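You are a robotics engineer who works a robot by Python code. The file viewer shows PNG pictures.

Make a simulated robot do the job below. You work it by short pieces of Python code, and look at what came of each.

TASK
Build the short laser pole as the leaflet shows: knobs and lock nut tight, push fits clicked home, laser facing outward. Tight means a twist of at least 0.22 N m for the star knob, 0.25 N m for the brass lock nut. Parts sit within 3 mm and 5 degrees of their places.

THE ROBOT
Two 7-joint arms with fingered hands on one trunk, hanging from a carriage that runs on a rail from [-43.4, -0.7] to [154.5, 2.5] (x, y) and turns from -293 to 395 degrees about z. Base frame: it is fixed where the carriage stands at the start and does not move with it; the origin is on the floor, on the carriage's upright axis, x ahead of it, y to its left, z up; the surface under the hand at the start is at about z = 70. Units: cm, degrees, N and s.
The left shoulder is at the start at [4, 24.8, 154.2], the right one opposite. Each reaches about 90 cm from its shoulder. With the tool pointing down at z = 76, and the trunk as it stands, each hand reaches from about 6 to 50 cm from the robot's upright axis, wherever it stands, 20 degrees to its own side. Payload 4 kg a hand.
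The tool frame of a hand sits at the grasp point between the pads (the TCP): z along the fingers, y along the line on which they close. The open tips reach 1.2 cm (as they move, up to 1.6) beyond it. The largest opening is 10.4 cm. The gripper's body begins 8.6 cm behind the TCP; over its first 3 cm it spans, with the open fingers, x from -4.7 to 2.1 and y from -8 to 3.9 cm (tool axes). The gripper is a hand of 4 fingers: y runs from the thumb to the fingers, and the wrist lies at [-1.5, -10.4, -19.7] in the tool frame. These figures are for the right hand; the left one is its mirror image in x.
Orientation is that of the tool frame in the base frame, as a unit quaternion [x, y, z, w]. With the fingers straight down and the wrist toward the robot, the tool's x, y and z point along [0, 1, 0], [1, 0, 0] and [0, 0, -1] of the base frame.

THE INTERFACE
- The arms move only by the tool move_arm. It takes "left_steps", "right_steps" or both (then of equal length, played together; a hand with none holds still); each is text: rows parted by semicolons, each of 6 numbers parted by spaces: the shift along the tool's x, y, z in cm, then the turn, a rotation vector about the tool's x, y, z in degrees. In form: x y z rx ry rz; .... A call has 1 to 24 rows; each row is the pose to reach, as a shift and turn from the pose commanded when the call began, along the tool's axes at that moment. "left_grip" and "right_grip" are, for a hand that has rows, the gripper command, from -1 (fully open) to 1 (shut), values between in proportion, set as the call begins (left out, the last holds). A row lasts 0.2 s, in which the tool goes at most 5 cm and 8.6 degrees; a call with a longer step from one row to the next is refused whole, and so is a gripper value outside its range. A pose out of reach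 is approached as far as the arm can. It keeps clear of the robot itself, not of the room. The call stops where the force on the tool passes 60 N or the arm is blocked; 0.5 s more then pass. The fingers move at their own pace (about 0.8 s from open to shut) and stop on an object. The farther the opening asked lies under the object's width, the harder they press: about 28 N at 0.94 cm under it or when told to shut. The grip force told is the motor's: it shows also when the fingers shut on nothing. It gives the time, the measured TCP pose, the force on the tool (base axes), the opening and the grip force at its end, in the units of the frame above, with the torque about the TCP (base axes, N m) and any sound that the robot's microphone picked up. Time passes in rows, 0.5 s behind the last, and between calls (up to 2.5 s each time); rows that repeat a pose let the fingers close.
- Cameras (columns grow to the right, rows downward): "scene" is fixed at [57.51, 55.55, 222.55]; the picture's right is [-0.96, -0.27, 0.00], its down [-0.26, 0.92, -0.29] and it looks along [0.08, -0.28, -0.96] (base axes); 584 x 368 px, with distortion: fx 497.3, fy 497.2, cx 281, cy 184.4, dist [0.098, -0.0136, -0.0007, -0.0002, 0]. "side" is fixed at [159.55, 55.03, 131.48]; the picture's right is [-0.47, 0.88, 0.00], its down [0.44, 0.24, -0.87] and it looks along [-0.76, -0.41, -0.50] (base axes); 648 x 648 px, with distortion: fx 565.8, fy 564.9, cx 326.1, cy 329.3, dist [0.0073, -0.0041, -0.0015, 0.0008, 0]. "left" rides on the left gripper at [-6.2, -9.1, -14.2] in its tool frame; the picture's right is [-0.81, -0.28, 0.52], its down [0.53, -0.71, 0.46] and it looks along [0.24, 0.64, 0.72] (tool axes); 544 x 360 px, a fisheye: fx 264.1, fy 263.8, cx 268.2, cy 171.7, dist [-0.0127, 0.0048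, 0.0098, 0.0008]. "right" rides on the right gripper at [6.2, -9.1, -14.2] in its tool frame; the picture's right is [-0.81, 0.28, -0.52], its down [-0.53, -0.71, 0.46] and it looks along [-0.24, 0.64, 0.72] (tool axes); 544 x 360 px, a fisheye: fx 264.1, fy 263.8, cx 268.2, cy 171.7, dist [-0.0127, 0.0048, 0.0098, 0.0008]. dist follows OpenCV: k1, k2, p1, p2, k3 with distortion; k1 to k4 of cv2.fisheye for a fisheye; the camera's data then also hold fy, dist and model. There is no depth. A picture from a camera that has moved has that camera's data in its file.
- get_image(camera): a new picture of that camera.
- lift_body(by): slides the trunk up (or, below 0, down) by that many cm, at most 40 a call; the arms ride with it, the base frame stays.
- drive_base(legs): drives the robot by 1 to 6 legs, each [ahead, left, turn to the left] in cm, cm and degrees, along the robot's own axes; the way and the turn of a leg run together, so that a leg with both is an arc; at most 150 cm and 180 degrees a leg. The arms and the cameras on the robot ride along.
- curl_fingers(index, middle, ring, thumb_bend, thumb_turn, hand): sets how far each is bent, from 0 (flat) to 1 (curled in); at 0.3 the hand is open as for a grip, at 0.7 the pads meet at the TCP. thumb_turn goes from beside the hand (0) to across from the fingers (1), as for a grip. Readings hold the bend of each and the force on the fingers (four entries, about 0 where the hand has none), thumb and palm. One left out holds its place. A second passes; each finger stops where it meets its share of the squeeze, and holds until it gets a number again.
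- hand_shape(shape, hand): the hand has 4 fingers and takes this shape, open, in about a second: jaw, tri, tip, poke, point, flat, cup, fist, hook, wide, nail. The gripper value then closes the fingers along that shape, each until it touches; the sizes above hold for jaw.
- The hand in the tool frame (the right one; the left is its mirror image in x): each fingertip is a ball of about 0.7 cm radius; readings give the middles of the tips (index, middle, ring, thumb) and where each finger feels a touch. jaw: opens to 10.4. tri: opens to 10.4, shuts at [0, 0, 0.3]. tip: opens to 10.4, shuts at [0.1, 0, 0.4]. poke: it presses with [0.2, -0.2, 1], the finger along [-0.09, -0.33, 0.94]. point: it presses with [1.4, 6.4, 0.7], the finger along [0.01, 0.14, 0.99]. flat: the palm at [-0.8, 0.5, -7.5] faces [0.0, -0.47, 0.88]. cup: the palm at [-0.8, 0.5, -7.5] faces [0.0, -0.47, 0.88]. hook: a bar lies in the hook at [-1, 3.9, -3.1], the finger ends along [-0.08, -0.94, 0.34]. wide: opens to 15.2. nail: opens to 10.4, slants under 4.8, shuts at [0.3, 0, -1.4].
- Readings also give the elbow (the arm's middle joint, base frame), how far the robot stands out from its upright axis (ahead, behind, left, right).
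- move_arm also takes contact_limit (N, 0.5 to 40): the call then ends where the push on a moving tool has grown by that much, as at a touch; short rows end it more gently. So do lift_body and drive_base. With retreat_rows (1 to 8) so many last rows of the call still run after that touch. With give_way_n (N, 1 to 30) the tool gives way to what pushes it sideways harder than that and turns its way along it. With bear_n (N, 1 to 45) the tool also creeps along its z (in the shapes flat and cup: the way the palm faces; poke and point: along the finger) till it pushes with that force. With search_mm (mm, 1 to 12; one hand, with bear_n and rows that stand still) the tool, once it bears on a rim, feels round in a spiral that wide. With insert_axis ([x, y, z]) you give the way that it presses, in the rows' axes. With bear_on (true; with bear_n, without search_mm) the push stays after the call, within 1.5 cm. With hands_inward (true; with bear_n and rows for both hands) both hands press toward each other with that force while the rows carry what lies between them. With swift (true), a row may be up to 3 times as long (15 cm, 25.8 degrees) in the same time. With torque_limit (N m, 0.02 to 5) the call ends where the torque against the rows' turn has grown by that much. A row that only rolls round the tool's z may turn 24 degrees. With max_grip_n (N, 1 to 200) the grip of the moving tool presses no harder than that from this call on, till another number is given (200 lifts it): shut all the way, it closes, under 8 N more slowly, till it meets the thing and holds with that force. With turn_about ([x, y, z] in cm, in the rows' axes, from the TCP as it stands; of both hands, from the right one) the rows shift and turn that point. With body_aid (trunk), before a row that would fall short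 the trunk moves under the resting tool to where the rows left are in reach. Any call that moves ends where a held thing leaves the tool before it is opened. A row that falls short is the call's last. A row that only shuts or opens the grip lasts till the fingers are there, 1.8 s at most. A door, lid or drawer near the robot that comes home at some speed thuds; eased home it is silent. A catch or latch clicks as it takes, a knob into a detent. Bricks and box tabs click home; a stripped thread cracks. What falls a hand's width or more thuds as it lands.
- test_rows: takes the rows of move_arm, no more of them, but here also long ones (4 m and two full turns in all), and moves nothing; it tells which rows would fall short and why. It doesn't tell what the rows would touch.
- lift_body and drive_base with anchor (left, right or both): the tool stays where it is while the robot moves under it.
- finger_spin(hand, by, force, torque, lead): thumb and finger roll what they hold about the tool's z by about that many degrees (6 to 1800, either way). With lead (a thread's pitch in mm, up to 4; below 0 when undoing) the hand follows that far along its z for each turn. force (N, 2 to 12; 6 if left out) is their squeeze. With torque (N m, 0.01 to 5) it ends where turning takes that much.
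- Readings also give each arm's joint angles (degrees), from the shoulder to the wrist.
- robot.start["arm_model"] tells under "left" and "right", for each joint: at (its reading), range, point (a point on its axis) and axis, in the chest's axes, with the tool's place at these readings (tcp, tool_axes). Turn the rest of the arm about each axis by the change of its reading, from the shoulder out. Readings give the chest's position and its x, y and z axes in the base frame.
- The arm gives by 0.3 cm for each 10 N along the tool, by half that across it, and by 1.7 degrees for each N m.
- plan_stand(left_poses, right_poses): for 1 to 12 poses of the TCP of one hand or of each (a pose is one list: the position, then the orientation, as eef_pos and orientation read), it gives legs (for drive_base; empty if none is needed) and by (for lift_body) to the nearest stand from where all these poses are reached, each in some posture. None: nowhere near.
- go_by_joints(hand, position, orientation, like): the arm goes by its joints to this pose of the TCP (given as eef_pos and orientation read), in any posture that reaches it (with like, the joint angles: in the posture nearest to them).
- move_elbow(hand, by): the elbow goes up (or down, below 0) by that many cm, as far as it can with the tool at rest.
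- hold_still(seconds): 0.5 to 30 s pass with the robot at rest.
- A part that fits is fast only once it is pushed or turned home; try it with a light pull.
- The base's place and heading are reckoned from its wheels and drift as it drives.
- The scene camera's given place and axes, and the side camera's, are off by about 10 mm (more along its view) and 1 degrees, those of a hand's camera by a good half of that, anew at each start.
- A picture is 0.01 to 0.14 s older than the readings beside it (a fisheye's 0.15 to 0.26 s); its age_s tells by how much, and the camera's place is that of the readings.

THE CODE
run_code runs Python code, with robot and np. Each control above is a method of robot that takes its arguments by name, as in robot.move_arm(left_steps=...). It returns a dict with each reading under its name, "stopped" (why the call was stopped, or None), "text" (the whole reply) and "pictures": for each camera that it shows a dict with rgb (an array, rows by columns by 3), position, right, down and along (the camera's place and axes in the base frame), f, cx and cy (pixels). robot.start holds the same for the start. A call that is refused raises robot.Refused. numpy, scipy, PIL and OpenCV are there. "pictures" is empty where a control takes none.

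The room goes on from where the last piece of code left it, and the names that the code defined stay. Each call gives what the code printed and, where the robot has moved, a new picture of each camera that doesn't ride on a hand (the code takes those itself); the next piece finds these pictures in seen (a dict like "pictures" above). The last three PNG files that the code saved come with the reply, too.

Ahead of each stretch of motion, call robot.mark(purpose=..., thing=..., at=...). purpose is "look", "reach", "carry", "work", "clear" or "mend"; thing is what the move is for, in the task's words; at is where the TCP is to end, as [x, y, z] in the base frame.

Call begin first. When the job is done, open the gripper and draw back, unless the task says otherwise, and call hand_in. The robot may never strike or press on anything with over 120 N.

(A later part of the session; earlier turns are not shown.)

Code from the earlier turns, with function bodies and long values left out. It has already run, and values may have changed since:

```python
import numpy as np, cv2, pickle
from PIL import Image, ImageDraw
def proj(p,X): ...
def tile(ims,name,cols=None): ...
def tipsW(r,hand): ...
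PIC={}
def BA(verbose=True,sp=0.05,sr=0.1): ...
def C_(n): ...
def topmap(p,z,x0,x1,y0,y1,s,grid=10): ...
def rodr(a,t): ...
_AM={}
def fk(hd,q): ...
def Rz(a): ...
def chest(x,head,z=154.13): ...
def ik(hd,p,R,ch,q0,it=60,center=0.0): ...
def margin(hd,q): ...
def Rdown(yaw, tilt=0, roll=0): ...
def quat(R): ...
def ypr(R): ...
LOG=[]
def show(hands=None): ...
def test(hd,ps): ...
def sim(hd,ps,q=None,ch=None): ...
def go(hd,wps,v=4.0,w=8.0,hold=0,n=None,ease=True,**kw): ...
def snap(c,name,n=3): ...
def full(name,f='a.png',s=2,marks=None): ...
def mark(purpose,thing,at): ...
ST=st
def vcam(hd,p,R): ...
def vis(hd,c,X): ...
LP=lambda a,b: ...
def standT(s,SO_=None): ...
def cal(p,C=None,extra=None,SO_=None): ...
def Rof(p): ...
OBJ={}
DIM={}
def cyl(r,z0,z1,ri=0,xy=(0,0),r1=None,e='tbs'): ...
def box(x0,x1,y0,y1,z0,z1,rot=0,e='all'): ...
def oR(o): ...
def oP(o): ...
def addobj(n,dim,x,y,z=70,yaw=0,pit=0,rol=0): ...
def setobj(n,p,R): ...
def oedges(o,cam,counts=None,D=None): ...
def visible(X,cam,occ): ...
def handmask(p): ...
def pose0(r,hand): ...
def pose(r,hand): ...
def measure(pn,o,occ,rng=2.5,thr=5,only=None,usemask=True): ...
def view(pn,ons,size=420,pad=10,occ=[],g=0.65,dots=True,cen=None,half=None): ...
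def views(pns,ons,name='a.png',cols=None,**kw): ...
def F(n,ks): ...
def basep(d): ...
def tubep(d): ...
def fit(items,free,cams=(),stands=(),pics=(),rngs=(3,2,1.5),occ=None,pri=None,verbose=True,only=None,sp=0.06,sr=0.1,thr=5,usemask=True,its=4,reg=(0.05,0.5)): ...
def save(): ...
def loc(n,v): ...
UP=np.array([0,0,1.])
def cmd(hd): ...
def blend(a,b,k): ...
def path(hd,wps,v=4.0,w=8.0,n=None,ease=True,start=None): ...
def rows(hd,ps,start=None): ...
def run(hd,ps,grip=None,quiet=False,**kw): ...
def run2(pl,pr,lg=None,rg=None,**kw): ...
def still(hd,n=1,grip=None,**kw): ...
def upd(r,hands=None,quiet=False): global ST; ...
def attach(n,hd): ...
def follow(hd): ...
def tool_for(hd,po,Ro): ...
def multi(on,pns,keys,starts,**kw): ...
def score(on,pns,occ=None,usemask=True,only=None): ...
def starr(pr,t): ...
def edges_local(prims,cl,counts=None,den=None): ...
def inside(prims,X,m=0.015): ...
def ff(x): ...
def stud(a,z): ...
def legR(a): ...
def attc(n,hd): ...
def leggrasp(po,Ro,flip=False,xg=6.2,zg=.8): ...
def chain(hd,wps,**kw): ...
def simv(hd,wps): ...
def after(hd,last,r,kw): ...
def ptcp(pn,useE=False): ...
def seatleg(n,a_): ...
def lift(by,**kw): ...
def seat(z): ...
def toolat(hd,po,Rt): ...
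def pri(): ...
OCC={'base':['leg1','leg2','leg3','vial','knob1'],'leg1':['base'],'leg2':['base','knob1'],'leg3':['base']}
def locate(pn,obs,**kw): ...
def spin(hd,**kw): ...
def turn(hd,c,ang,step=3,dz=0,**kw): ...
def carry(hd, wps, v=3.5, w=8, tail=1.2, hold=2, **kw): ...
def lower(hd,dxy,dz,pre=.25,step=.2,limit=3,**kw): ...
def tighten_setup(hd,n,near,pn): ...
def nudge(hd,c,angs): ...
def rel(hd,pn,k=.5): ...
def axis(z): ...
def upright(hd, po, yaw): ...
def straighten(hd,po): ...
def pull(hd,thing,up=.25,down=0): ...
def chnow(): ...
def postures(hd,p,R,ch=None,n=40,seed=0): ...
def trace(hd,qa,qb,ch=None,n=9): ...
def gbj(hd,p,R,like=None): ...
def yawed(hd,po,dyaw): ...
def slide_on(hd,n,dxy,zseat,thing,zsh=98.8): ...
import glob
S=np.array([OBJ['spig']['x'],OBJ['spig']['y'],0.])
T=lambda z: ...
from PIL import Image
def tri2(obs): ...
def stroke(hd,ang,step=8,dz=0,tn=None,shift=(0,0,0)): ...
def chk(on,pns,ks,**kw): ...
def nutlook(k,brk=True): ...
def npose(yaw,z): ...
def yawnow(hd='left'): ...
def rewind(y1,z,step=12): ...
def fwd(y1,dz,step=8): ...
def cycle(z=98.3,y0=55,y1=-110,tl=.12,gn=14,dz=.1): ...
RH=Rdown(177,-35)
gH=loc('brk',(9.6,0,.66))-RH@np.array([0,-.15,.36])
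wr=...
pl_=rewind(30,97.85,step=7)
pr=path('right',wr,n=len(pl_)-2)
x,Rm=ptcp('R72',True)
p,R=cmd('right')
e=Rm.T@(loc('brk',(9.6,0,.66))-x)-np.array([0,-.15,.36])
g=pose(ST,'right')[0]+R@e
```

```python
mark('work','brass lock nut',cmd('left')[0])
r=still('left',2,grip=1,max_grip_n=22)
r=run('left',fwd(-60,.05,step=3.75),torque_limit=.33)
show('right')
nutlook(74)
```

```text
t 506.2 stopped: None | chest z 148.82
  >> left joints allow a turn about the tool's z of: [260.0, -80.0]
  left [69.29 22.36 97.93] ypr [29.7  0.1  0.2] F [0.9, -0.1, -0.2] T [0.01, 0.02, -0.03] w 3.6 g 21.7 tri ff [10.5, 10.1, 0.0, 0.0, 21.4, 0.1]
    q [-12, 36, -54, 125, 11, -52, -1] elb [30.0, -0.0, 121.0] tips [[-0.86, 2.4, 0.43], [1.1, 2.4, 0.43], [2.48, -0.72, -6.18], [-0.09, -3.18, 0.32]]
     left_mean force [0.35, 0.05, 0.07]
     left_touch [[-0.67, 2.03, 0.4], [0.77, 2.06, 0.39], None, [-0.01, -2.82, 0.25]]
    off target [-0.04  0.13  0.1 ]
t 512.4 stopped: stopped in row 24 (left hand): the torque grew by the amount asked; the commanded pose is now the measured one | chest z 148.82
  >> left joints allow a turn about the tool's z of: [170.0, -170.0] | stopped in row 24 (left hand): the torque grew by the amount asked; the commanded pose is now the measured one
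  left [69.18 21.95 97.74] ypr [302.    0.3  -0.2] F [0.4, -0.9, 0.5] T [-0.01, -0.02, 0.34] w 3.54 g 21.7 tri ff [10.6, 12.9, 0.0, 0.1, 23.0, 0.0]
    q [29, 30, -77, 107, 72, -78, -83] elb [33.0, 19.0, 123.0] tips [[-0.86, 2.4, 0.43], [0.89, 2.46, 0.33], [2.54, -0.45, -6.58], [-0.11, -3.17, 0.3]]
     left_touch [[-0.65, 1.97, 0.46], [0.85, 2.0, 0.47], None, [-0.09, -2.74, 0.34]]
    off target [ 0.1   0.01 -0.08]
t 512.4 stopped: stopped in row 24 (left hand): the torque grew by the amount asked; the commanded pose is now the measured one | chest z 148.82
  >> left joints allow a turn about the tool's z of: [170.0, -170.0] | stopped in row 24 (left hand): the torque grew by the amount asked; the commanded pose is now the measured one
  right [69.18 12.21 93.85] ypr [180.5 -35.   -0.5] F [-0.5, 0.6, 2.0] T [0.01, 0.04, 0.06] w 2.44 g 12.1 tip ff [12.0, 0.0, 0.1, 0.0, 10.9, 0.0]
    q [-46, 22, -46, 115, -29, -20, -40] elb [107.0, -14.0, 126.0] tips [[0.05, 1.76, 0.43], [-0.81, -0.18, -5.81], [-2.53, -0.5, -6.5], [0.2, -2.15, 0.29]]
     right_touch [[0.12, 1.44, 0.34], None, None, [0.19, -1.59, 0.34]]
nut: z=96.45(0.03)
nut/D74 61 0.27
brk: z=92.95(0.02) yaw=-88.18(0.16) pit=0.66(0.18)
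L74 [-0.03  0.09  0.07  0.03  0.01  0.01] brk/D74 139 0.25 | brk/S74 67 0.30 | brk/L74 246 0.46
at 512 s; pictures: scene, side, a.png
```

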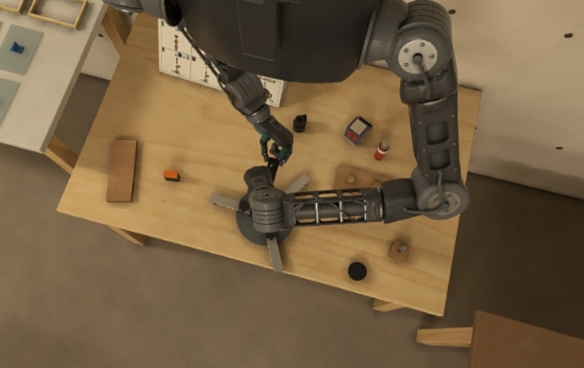

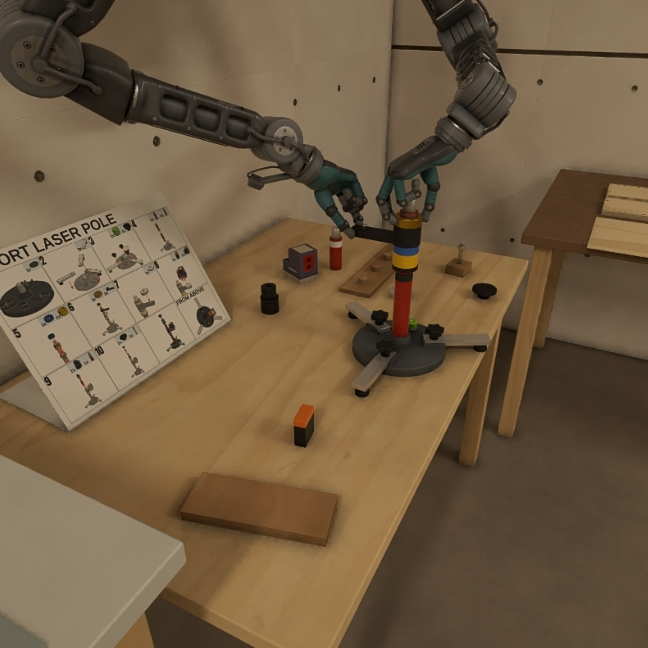

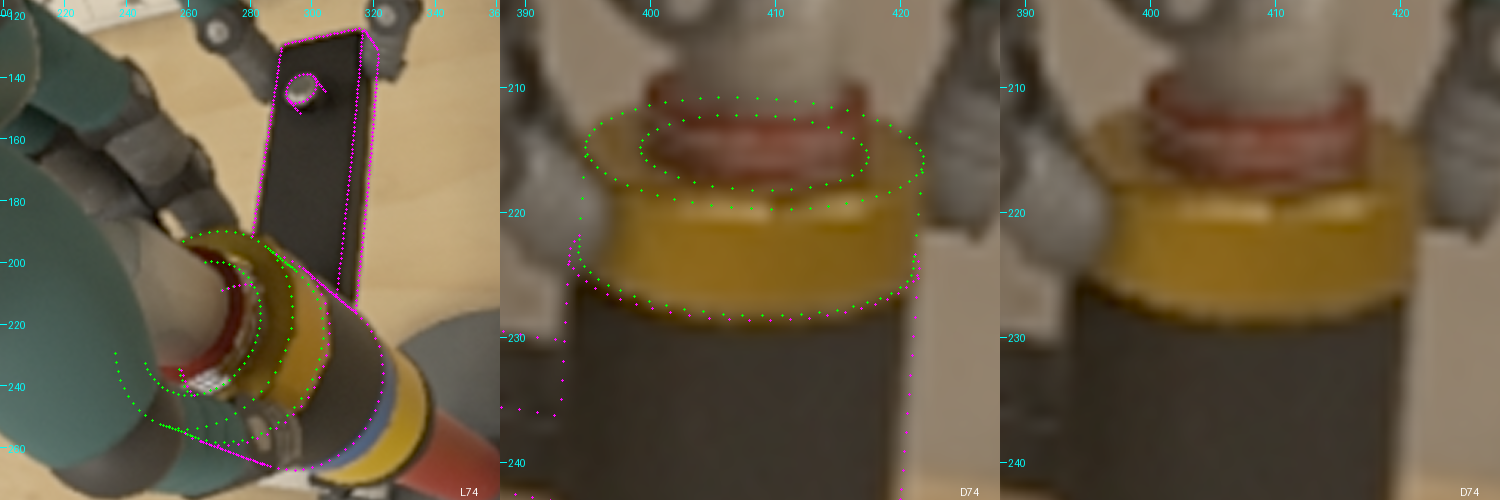

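```python
r=upd(robot.hold_still(seconds=.6))
snap('right','R74')
fit([('brk',['D74','S74','L74','R74'])],F('brk','x y z yaw pit rol'),occ=OCC,pics=['L74','R74'])
for pn in ['L74','R74']: chk('brk',[pn],'x y yaw')
chk('base',['D74','S74'],'x y yaw'); 
for l in ('leg1','leg2','leg3'): print(OBJ[l]['yaw']); chk(l,['D74','S74'],'x y yaw')
tile([view('L74',['brk'],size=600,occ=['nut','spig']),view('R74',['brk'],size=600,occ=['nut','spig']),view('S74',['brk','base','leg1','leg2','leg3'],size=600)],'a.png',3)
```

```text
t 513.0 stopped: None | chest z 148.82
  left [69.17 21.95 97.75] ypr [302.    0.3  -0.1] F [0.7, -1.9, -0.4] T [-0.05, -0.03, 0.31] w 3.54 g 22.1 tri ff [10.5, 12.8, 0.0, 0.1, 23.1, 0.0]
    q [29, 30, -77, 107, 72, -78, -83] elb [33.0, 19.0, 123.0] tips [[-0.86, 2.4, 0.43], [0.89, 2.46, 0.33], [2.54, -0.45, -6.58], [-0.11, -3.15, 0.33]]
     left_mean force [1.0, -1.07, 0.08]
     left_touch [[-0.7, 1.99, 0.41], [0.81, 2.04, 0.38], None, [-0.05, -2.72, 0.29]]
  right [69.04 12.19 93.79] ypr [180.5 -35.   -0.5] F [-0.6, 1.9, 1.1] T [0.03, 0.01, 0.05] w 2.44 g 12.4 tip ff [11.9, 0.1, 0.1, 0.0, 11.0, 0.0]
    q [-46, 22, -46, 115, -29, -20, -40] elb [107.0, -14.0, 126.0] tips [[0.05, 1.76, 0.43], [-0.81, -0.18, -5.81], [-2.53, -0.5, -6.5], [0.2, -2.15, 0.29]]
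     right_mean force [-0.73, 1.61, 1.53]
     right_touch [[0.11, 1.42, 0.45], None, None, [0.15, -1.59, 0.28]]
brk: x=69.04(0.03) y=22.09(0.03) z=92.92(0.02) yaw=-88.51(0.16) pit=0.26(0.16) rol=0.40(0.30)
L74 [-0.06  0.04  0.09 -0.03  0.01 -0.04] R74 [-0.01  0.04 -0.02  0.02 -0.02  0.03] brk/D74 137 0.18 | brk/S74 72 0.31 | brk/L74 245 0.43 | brk/R74 149 0.33
brk: x=69.03(0.01) y=22.08(0.01) yaw=-88.33(0.15)
brk/L74 246 0.46
brk: x=69.05(0.02) y=22.08(0.02) yaw=-89.05(0.19)
brk/R74 151 0.25
base: x=68.95(0.03) y=22.16(0.02) yaw=-1.06(0.21)
base/D74 296 0.43 | base/S74 247 0.53
-0.7078223700552378
leg1: x=75.78(0.04) y=22.07(0.03) yaw=-1.81(0.27)
leg1/D74 167 0.15 | leg1/S74 95 0.28
120.97776862637014
leg2: x=65.70(0.05) y=28.20(0.04) yaw=120.07(0.50)
leg2/D74 148 0.26 | leg2/S74 86 0.30
-121.1980241347788
leg3: x=65.62(0.05) y=16.38(0.06) yaw=-121.99(0.41)
leg3/D74 128 0.20 | leg3/S74 80 0.28
at 513 s; pictures: scene, side, a.png
```

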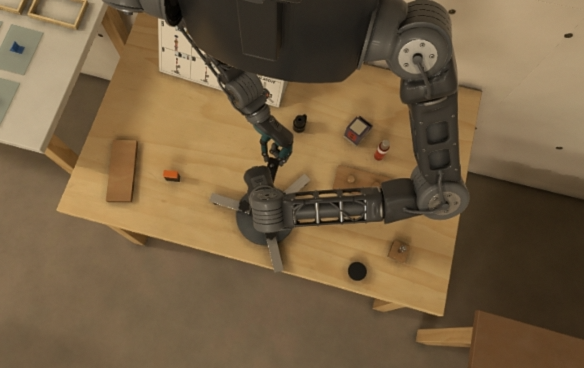

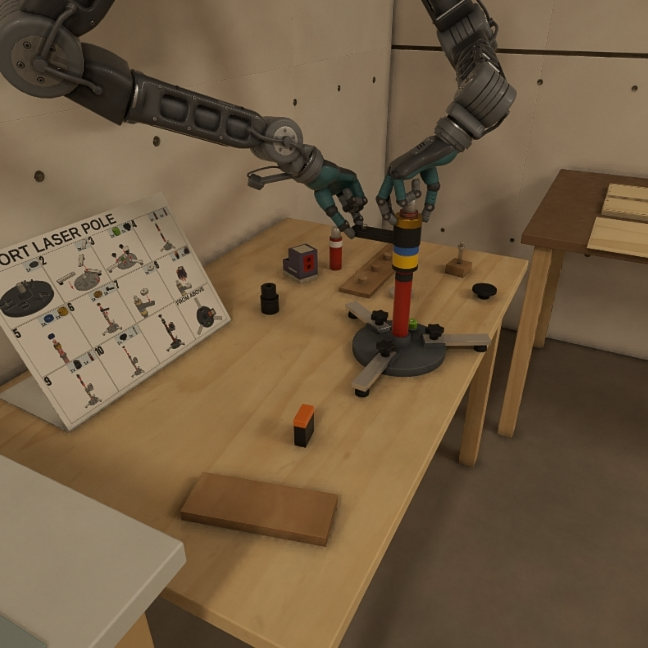

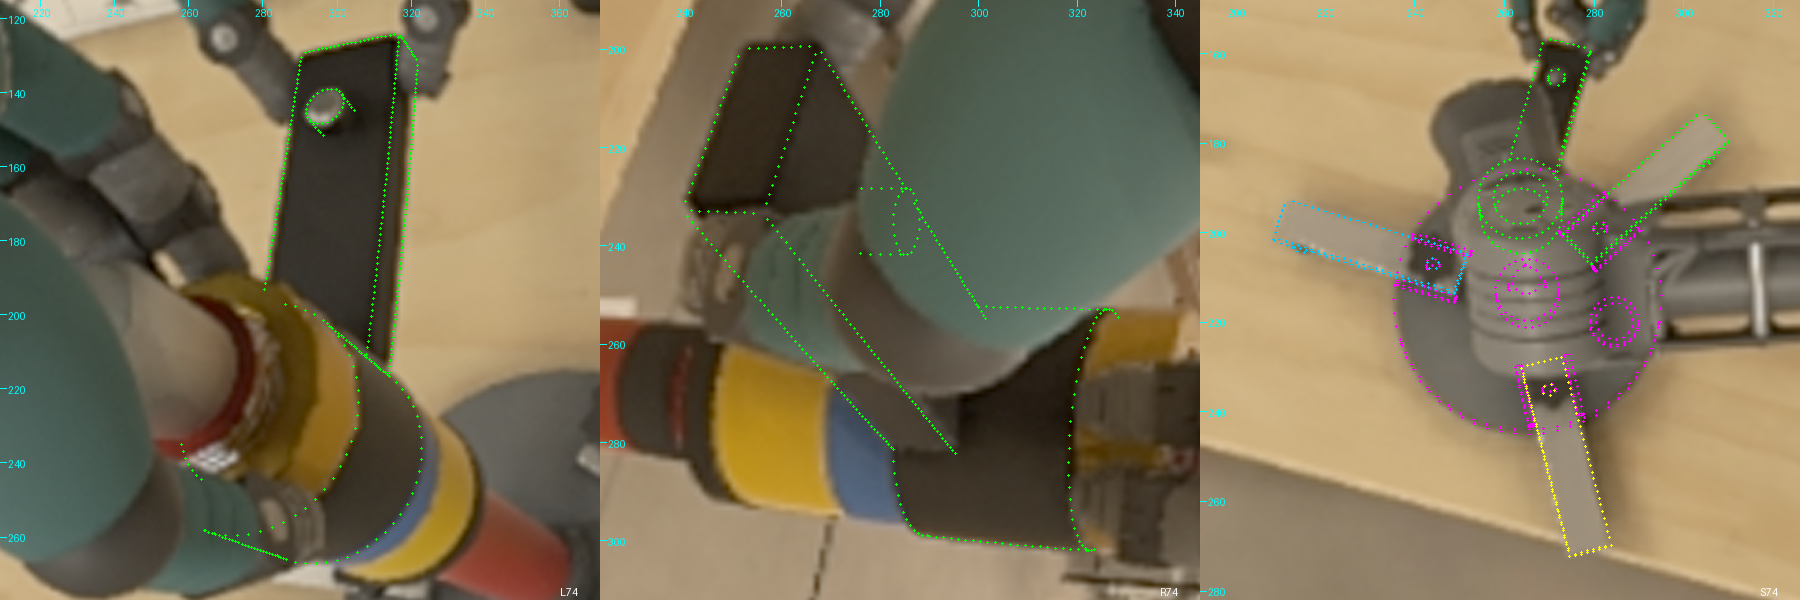

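```python
p,R=cmd('right'); c=np.array([S[0],S[1],p[2]])
ps=[(c+Rz(-a)@(p-c)+np.array([0,.05,.05]),Rz(-a)@R) for a in [.6,1.2,1.8,2.4,2.4,2.4]]
mark('work','bracket',ps[-1][0])
r=run('right',ps,contact_limit=3); show('left')
def brklook(k):
    for c_,n in [('left','L'),('right','R'),('side','D'),('scene','S')]: snap(c_,n+str(k))
    fit([('brk',[n+str(k) for n in 'DSLR'])],F('brk','x y z yaw pit rol'),occ=OCC,pics=['L%d'%k,'R%d'%k],rngs=(5,3,2,1.5))
    print('legs',[round((chk(l,['D%d'%k,'S%d'%k],'x y yaw',verbose=False)['yaw']+60)%120-60,2) for l in('leg1','leg2','leg3')])
    tile([view('L%d'%k,['brk'],size=600,occ=['nut','spig']),view('R%d'%k,['brk'],size=600,occ=['nut','spig'])],'a.png',2)
brklook(75)
```

```text
t 514.5 stopped: stopped in row 5 (right hand): the force on the tool changed by as much as was asked; the commanded pose now lies on the row's line, as far along as the tool got | chest z 148.82
  >> right joints allow a turn about the tool's z of: [50.0, -160.0] | stopped in row 5 (right hand): the force on the tool changed by as much as was asked; the commanded pose now lies on the row's line, as far along as the tool got
  right [68.83 12.21 93.85] ypr [179.3 -35.2  -0.1] F [0.2, 1.0, 1.4] T [-0.02, -0.01, 0.02] w 2.45 g 11.7 tip ff [11.3, 0.1, 0.0, 0.0, 11.5, 0.1]
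    q [-47, 20, -46, 114, -31, -20, -40] elb [106.0, -15.0, 126.0] tips [[0.1, 1.67, 0.4], [-0.81, -0.18, -5.81], [-2.53, -0.5, -6.5], [0.16, -2.26, 0.35]]
     right_touch [[0.13, 1.41, 0.39], None, None, [0.25, -1.65, 0.3]]
    off target [ 0.04  0.   -0.04]
t 514.5 stopped: stopped in row 5 (right hand): the force on the tool changed by as much as was asked; the commanded pose now lies on the row's line, as far along as the tool got | chest z 148.82
  >> right joints allow a turn about the tool's z of: [50.0, -160.0] | stopped in row 5 (right hand): the force on the tool changed by as much as was asked; the commanded pose now lies on the row's line, as far along as the tool got
  left [69.13 21.91 97.73] ypr [302.8   0.3  -0.3] F [-1.9, -1.6, 0.0] T [-0.03, -0.05, 0.34] w 3.58 g 21.9 tri ff [10.2, 13.2, 0.0, 0.0, 23.7, 0.0]
    q [28, 31, -77, 107, 72, -77, -82] elb [32.0, 18.0, 123.0] tips [[-0.97, 2.28, 0.39], [0.89, 2.46, 0.33], [2.54, -0.45, -6.58], [0.12, -3.2, 0.26]]
     left_touch [[-0.69, 2.02, 0.47], [0.81, 2.03, 0.42], None, [0.06, -2.72, 0.36]]
brk: x=69.08(0.03) y=22.15(0.03) z=92.94(0.02) yaw=-89.84(0.14) pit=0.33(0.16) rol=0.59(0.31)
L75 [-0.05 -0.02  0.02 -0.05  0.05 -0.04] R75 [-0.03  0.03  0.02  0.05 -0.    0.01] brk/D75 137 0.20 | brk/S75 66 0.24 | brk/L75 244 0.43 | brk/R75 156 0.38
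legs [np.float64(-1.75), np.float64(0.12), np.float64(-1.81)]
at 515 s; pictures: scene, side, a.png
```

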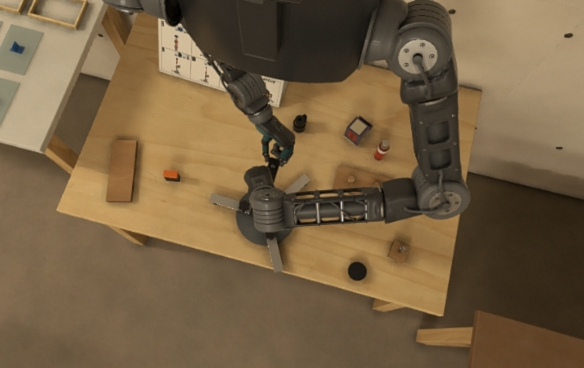

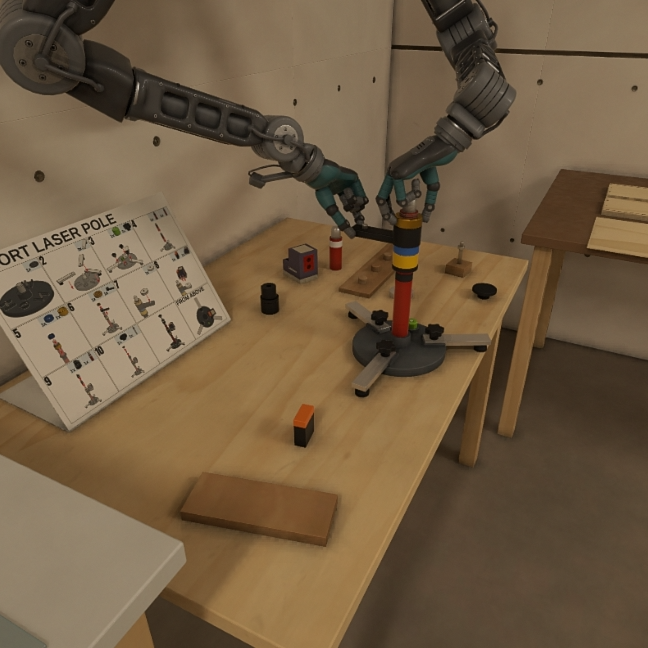

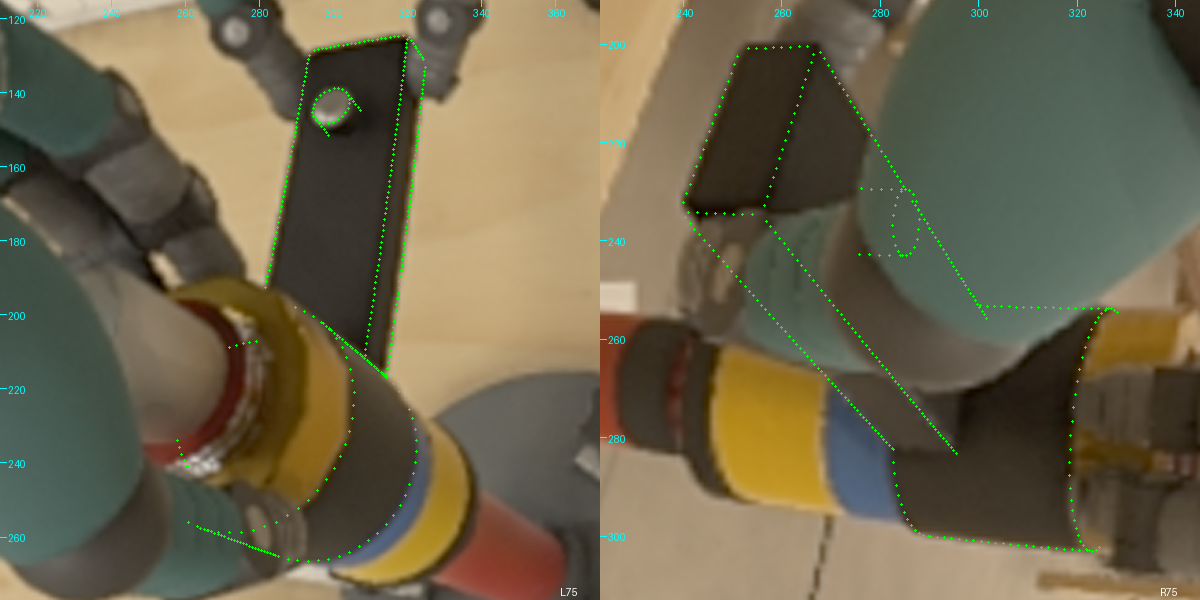

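```python
def arc(hd,angs):
    p,R=cmd(hd); c=np.array([S[0],S[1],p[2]]); return [(c+Rz(-a)@(p-c),Rz(-a)@R) for a in angs]
mark('work','brass lock nut',cmd('left')[0])
r=run2(arc('left',[1,2,3,4,4,4,4]),arc('right',[.3,.6,.9,1.2,1.2,1.2,1.2]))
brklook(76)
```

```text
t 516.0 stopped: None | chest z 148.82
  >> left joints allow a turn about the tool's z of: [170.0, -180.0] | right joints allow a turn about the tool's z of: [50.0, -130.0]
  left [69.05 21.86 97.82] ypr [298.9   0.3  -0.2] F [-1.2, -0.6, 0.7] T [-0.02, 0.02, 0.48] w 3.58 g 22.0 tri ff [10.0, 12.6, 0.0, 0.0, 23.6, 0.0]
    q [30, 30, -78, 106, 72, -79, -85] elb [33.0, 19.0, 123.0] tips [[-0.97, 2.28, 0.39], [0.89, 2.46, 0.33], [2.54, -0.45, -6.58], [0.02, -3.2, 0.36]]
     left_mean force [-1.4, -1.08, 0.61]
     left_touch [[-0.67, 1.88, 0.33], [0.79, 2.01, 0.38], None, [0.09, -2.69, 0.32]]
  right [68.75 12.23 93.9 ] ypr [178.1 -35.2   0.3] F [1.2, 0.8, 1.6] T [0.01, 0.01, 0.03] w 2.3 g 12.0 tip ff [10.6, 0.1, 0.0, 0.1, 11.5, 0.0]
    q [-49, 18, -44, 114, -32, -20, -39] elb [105.0, -16.0, 126.0] tips [[0.09, 1.8, 0.36], [-0.81, -0.18, -5.81], [-2.53, -0.5, -6.5], [0.13, -2.17, 0.3]]
     right_mean force [0.96, 0.85, 1.55]
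     right_touch [[-0.05, 1.36, 0.39], None, None, [0.12, -1.68, 0.3]]
brk: x=69.03(0.03) y=22.11(0.03) z=92.91(0.02) yaw=-90.50(0.14) pit=0.26(0.15) rol=0.43(0.30)
L76 [-0.02  0.09  0.05  0.02 -0.01  0.05] R76 [-0.   -0.02 -0.02  0.   -0.02  0.  ] brk/D76 137 0.19 | brk/S76 76 0.30 | brk/L76 247 0.44 | brk/R76 141 0.24
legs [np.float64(-1.78), np.float64(0.23), np.float64(-1.82)]
at 516 s; pictures: scene, side, a.png
```

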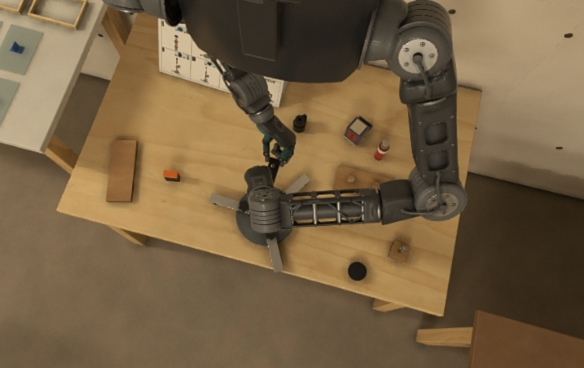

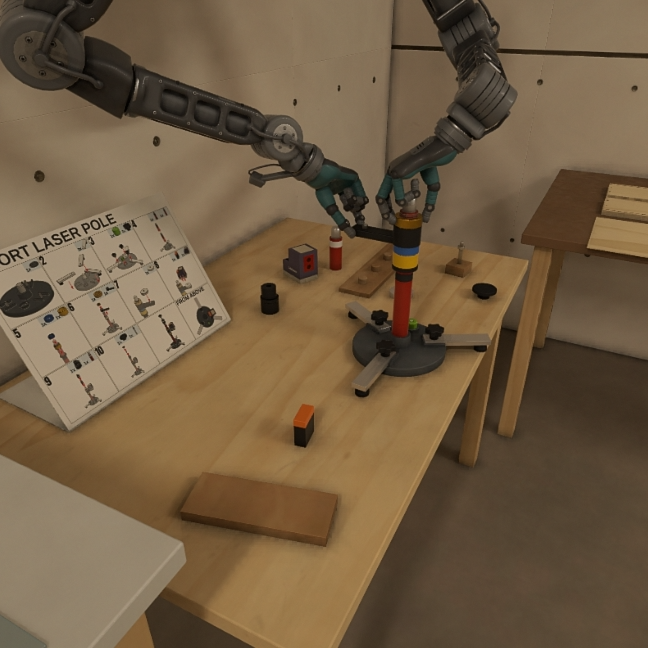

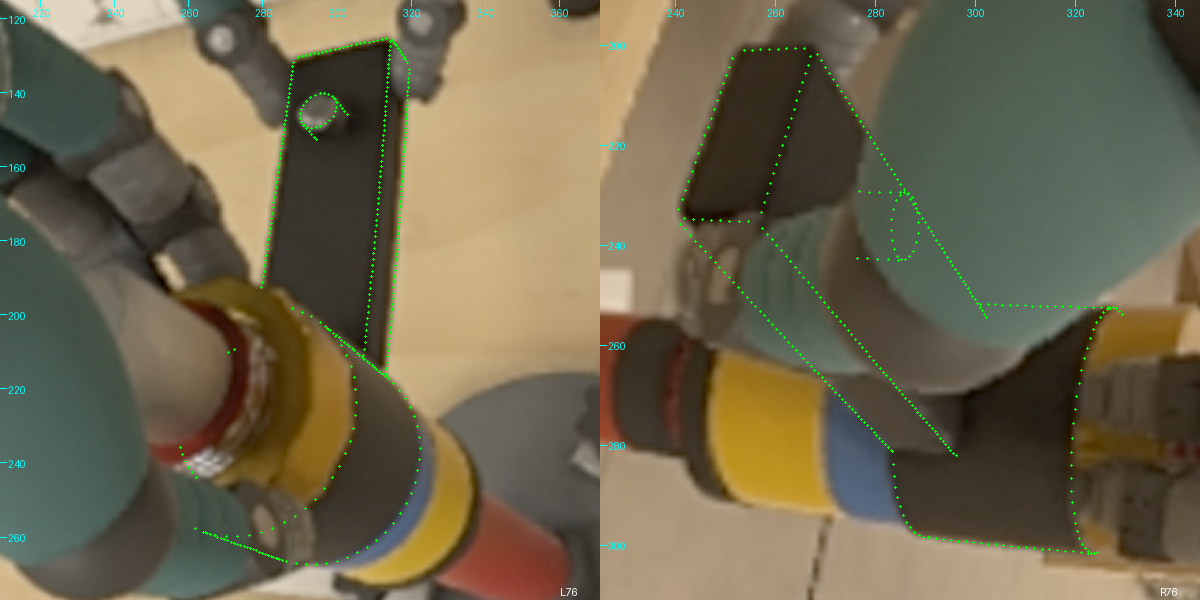

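```python
print([ (l['t'],[x for x in l['text'].split('\n') if 'heard' in x or 'sound' in x]) for l in LOG[-40:] if 'heard' in l['text']])
save()
PEG=loc('brk',(DIM['brk']['px'],0,DIM['brk']['z1'])); print('peg',PEG)
def pp(hd,p,R,ch=None,n=16,k=3): return [(o[0].round(0).astype(int).tolist(),round(o[1]),o[2].round(0).tolist()) for o in postures(hd,p,R,ch,n=n)[:k]]
gl=loc('laser',(0,0,7.0))
for y in (155,65,-25,-115):
    print('pick',y,pp('left',gl,Rdown(y)))
    print('  place',y-155,pp('left',PEG+UP*8.3,Rdown(y-155)))
print(chnow(), _AM['left'][0] if len(_AM['left'])>0 else '')
```

```text
[]
peg [68.95 13.93 94.16]
pick 155 [([-51, 17, -42, 75, 112, 66, -22], 15, [40.0, -19.0, 127.0]), ([-47, 21, -50, 75, -62, -71, 160], 12, [38.0, -18.0, 126.0]), ([-5, 25, -118, 75, -13, -93, -171], 1, [36.0, -0.0, 119.0])]
  place 0 [([3, 48, -72, 136, 27, -55, -18], 8, [25.0, 6.0, 125.0]), ([-28, 32, -42, 136, -153, 67, 135], 8, [32.0, -8.0, 122.0])]
pick 65 [([-26, 43, -89, 74, -89, -55, 131], 40, [27.0, -7.0, 126.0]), ([-41, 41, -64, 74, 74, 44, -47], 25, [28.0, -13.0, 128.0]), ([-62, 20, -18, 74, 11, 27, -15], 4, [38.0, -22.0, 132.0])]
  place -90 [([45, 24, -99, 116, 78, -84, -88], 28, [35.0, 26.0, 127.0]), ([54, 23, -106, 117, -97, 77, 93], 27, [36.0, 29.0, 130.0])]
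pick -25 [([-12, 53, -88, 87, 81, -8, -110], 54, [23.0, -1.0, 127.0]), ([-18, 53, -80, 87, -99, 11, 67], 48, [23.0, -3.0, 128.0]), ([1, 52, -106, 87, 44, -1, -65], 41, [23.0, 3.0, 127.0])]
  place -180 [([66, -9, -126, 112, 79, -101, -139], 14, [53.0, 33.0, 134.0]), ([70, -12, -128, 112, -98, 96, 42], 11, [55.0, 33.0, 136.0]), ([-46, -16, -49, 112, 106, 107, -61], 7, [58.0, -16.0, 126.0])]
pick -115 [([-1, 37, -99, 88, 31, -67, -125], 47, [30.0, 3.0, 121.0]), ([3, 36, -106, 88, -147, 66, 59], 17, [30.0, 5.0, 121.0]), ([-55, -12, 0, 88, 151, 68, -15], 11, [54.0, -20.0, 128.0])]
  place -270 [([-29, 28, -69, 131, -52, -80, 68], 13, [35.0, -10.0, 122.0]), ([-31, 27, -67, 131, 128, 79, -113], 13, [35.0, -10.0, 122.0]), ([74, -17, -145, 131, -148, 103, -14], 2, [57.0, 33.0, 138.0])]
(array([ 71.75,   1.18, 148.82]), array([[-0.03, -1.  ,  0.  ],
       [ 1.  , -0.03,  0.  ],
       [-0.  ,  0.  ,  1.  ]])) [-16.25  38.52 -16.48 100.45  11.87 -39.22  31.58]
at 516 s; pictures: none, as the robot has not moved
```

```python
print(sorted(glob.glob('*.png')))
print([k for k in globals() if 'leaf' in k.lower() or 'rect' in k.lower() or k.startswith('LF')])
P0=np.array([83,-18,77.])
cand=[]
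for n,p in PIC.items():
    try:
        c=C_(n); uv=proj(c,P0)[0]; d=(P0-c['position']); H,W=p['rgb'].shape[:2]
        if d@c['along']>0 and 5<uv[0]<W-5 and 5<uv[1]<H-5 and p['cam'] in('left','right'): cand.append((round(float(np.linalg.norm(d))),n,uv.round().tolist(),p['rgb'].shape))
    except Exception as e: pass
cand.sort(); print(cand[:12])
```

```text
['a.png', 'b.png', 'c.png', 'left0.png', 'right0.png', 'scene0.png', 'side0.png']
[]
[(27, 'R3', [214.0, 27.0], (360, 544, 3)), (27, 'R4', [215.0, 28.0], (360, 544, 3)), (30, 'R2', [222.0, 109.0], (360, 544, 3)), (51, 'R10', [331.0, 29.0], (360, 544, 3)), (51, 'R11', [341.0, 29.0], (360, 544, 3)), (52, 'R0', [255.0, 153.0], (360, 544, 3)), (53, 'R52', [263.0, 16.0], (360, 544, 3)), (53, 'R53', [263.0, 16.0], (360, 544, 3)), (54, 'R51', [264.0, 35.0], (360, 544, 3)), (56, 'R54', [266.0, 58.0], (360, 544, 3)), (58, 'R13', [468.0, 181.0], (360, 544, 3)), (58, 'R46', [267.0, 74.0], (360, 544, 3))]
at 516 s; pictures: none, as the robot has not moved
```

```python
def big(n,box_,s=3,g=.8):
    a=(np.clip(PIC[n]['rgb']/255.,0,1)**g*255).astype('uint8'); im=Image.fromarray(a).crop(box_); return im.resize((im.width*s,im.height*s),Image.BICUBIC)
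big('R2',(0,0,544,360),3).save('a.png'); big('R4',(0,0,544,360),3).save('b.png')
snap('side','D77',n=8); big('D77',(0,190,240,435),6).save('c.png')
```

```text
at 516 s; pictures: a.png, b.png, c.png
```

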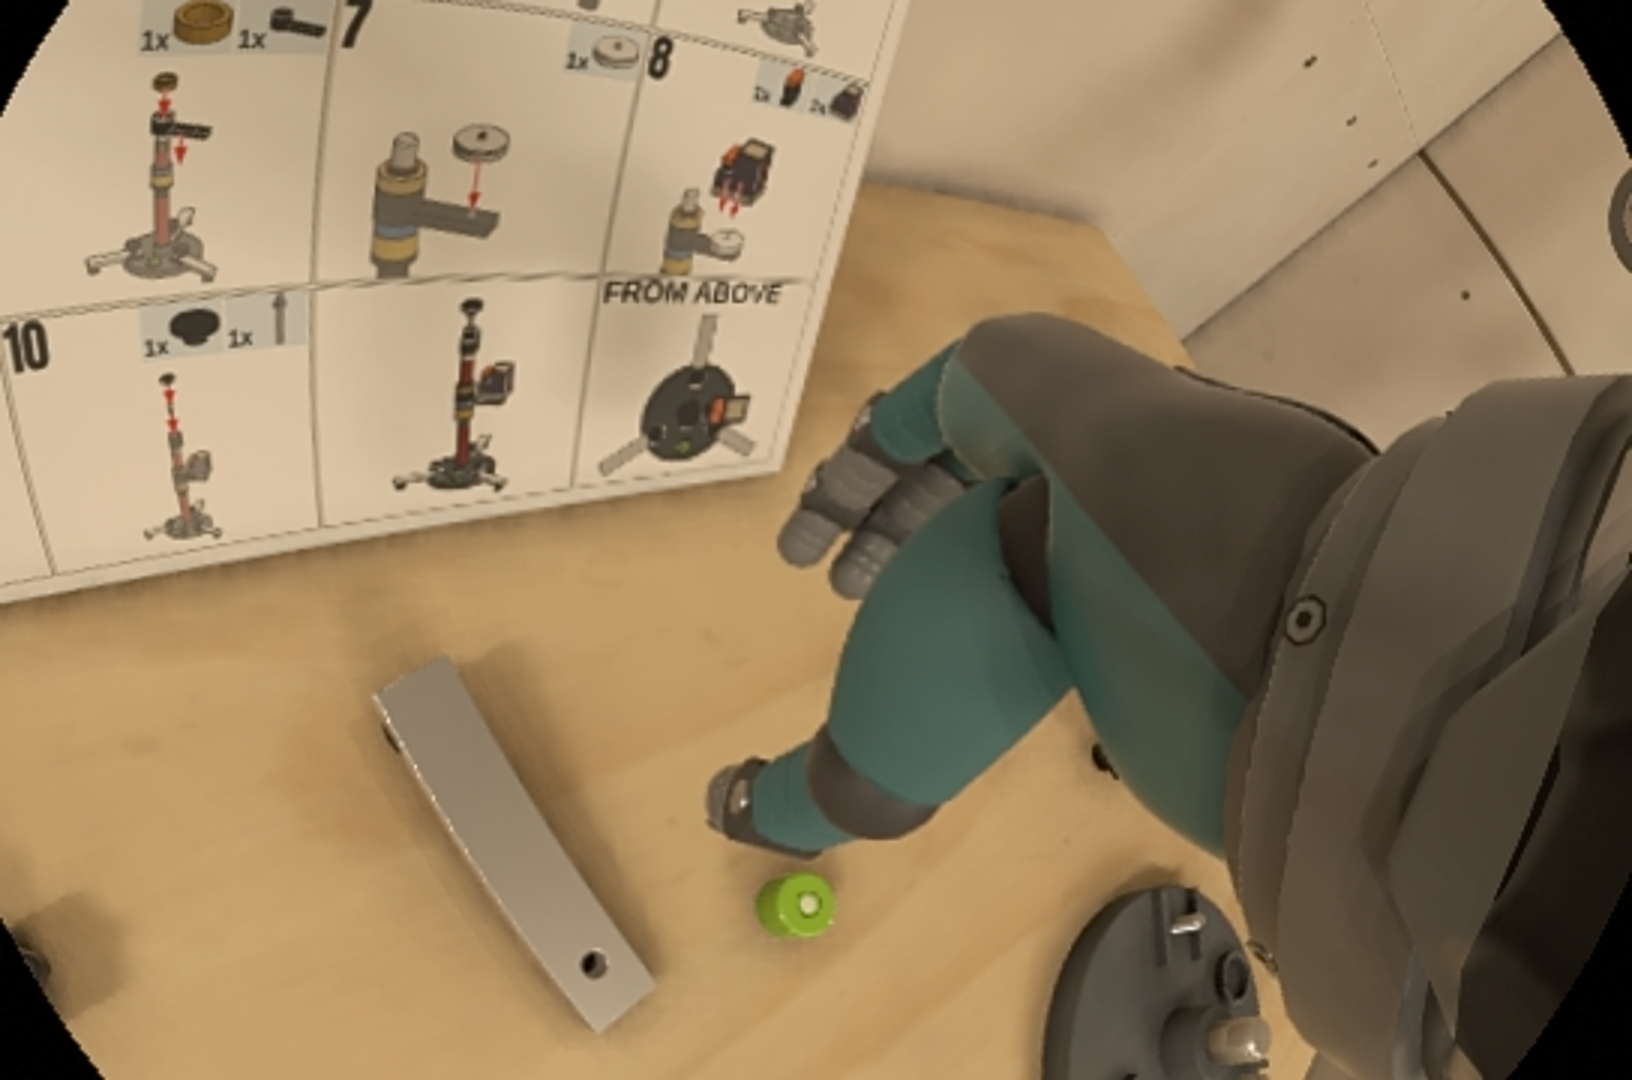

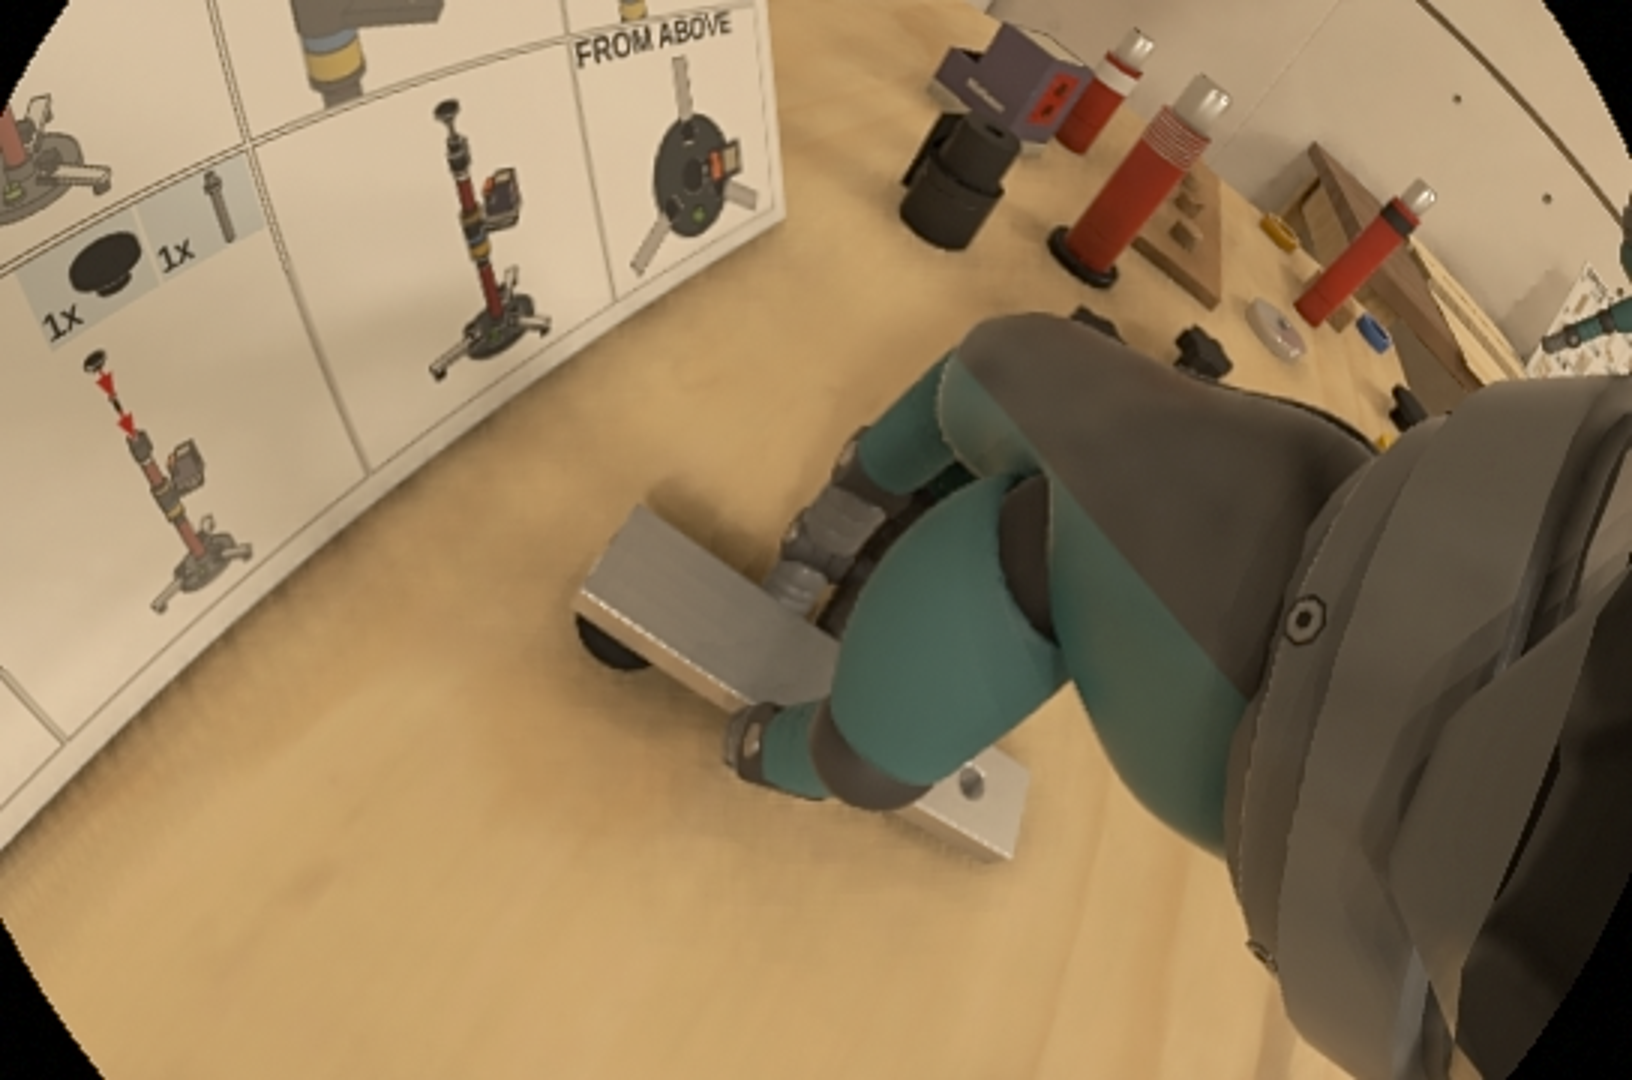

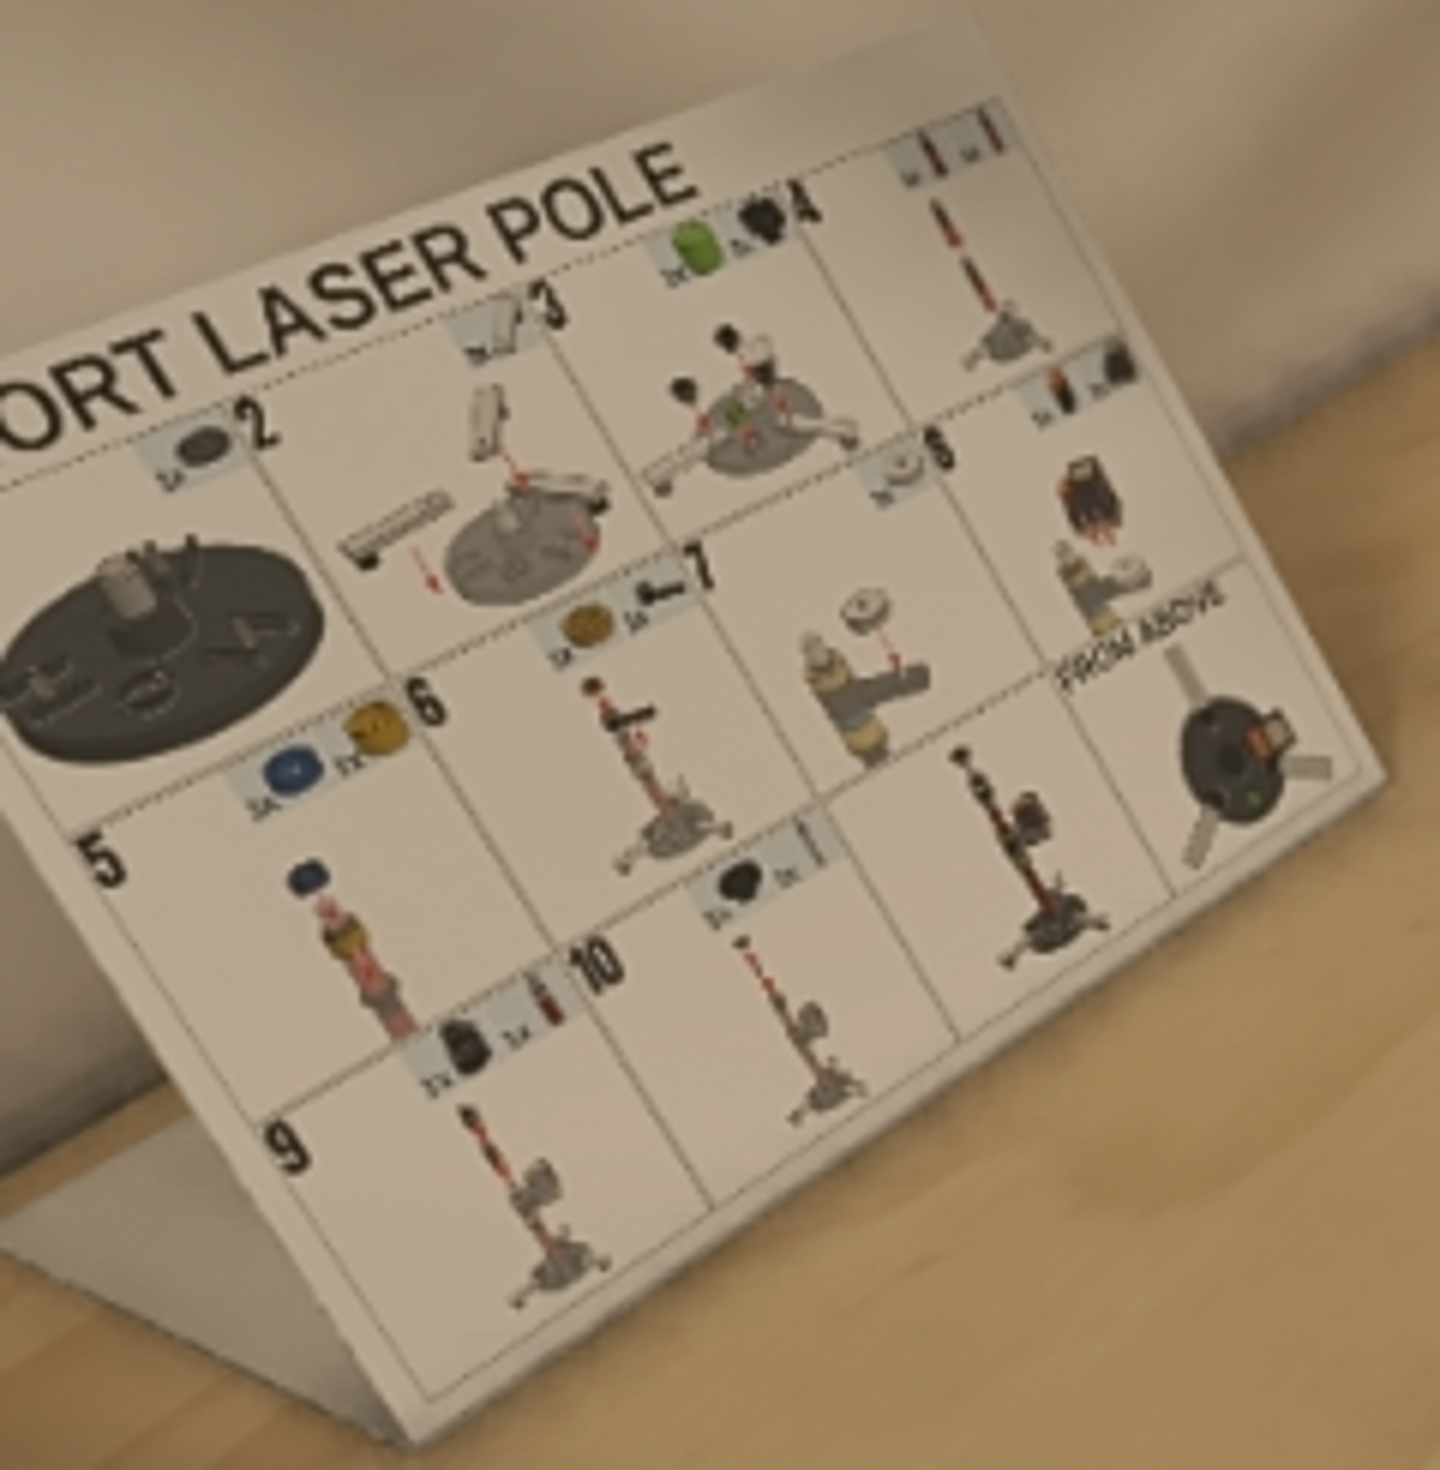

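```python
import cv2
from scipy.optimize import least_squares
def rayn(pn,uv):
    c=C_(pn)
    f=lambda a: proj(c,c['position']+c['along']+a[0]*c['right']+a[1]*c['down'])[0]-np.array(uv)
    return least_squares(f,[0,0]).x
def rect(pn,cs,W=700,H=760):
    c=C_(pn); Hm=cv2.getPerspectiveTransform(np.float32([[0,0],[W,0],[W,H],[0,H]]),np.float32([rayn(pn,(np.array(u)+.5)/3-.5) for u in cs]))
    g=np.stack(np.meshgrid(np.arange(W),np.arange(H)),-1).reshape(-1,1,2).astype('float32'); a=cv2.perspectiveTransform(g,Hm)[:,0]
    uv=proj(c,c['position']+c['along']+a[:,:1]*c['right']+a[:,1:]*c['down']).reshape(H,W,2).astype('float32')
    im=cv2.remap(PIC[pn]['rgb'].astype('float32'),uv[...,0],uv[...,1],cv2.INTER_CUBIC)
    return Image.fromarray((np.clip(im/220,0,1)**.7*255).astype('uint8'))
A=rect('R2',[(602,274),(812,278),(769,458),(572,486)]); B=rect('R4',[(567,40),(757,5),(772,208),(615,300)])
for im in (A,B):
    d=ImageDraw.Draw(im)
    for x_ in range(0,700,50): d.line([(x_,0),(x_,8)],fill=(0,0,255)); d.text((x_,10),str(x_),fill=(0,0,255))
tile([A,B],'a.png',2); print(DIM['base'],DIM.get('leg'))
```

```text
{'R': 9.1890248587745, 'h': 1.6267450698066885, 'hr': 2.135768497579019, 'hz': 3.8803697043301613, 'sr': 1.230081987510849, 'sz': 6.578128057154594, 'vr': 1.66, 'vi': 1.26, 'vz': 2.26, 'vx': 6.215556262819623, 'px': 6.805978423778018, 'pr': 0.4344328939178225, 'pz': 3.5904446992116195, 'r0': 4.658949038464522, 'r1': 8.797177183244326, 'g': 1.4977855001861216, 'rw': 0.38993725017535363, 'rz': 2.2765395408517} {'a': 1.9890151171716937, 'b': 11.041357361966762, 'w': 2.823796868936131, 't': 0.9464572364849254, 'fr': 1.2600265673403008, 'fh': 1.720293048108613, 'fx': 9.518473303830078, 'hr': 0.40153704319832484}
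at 516 s; pictures: a.png
```

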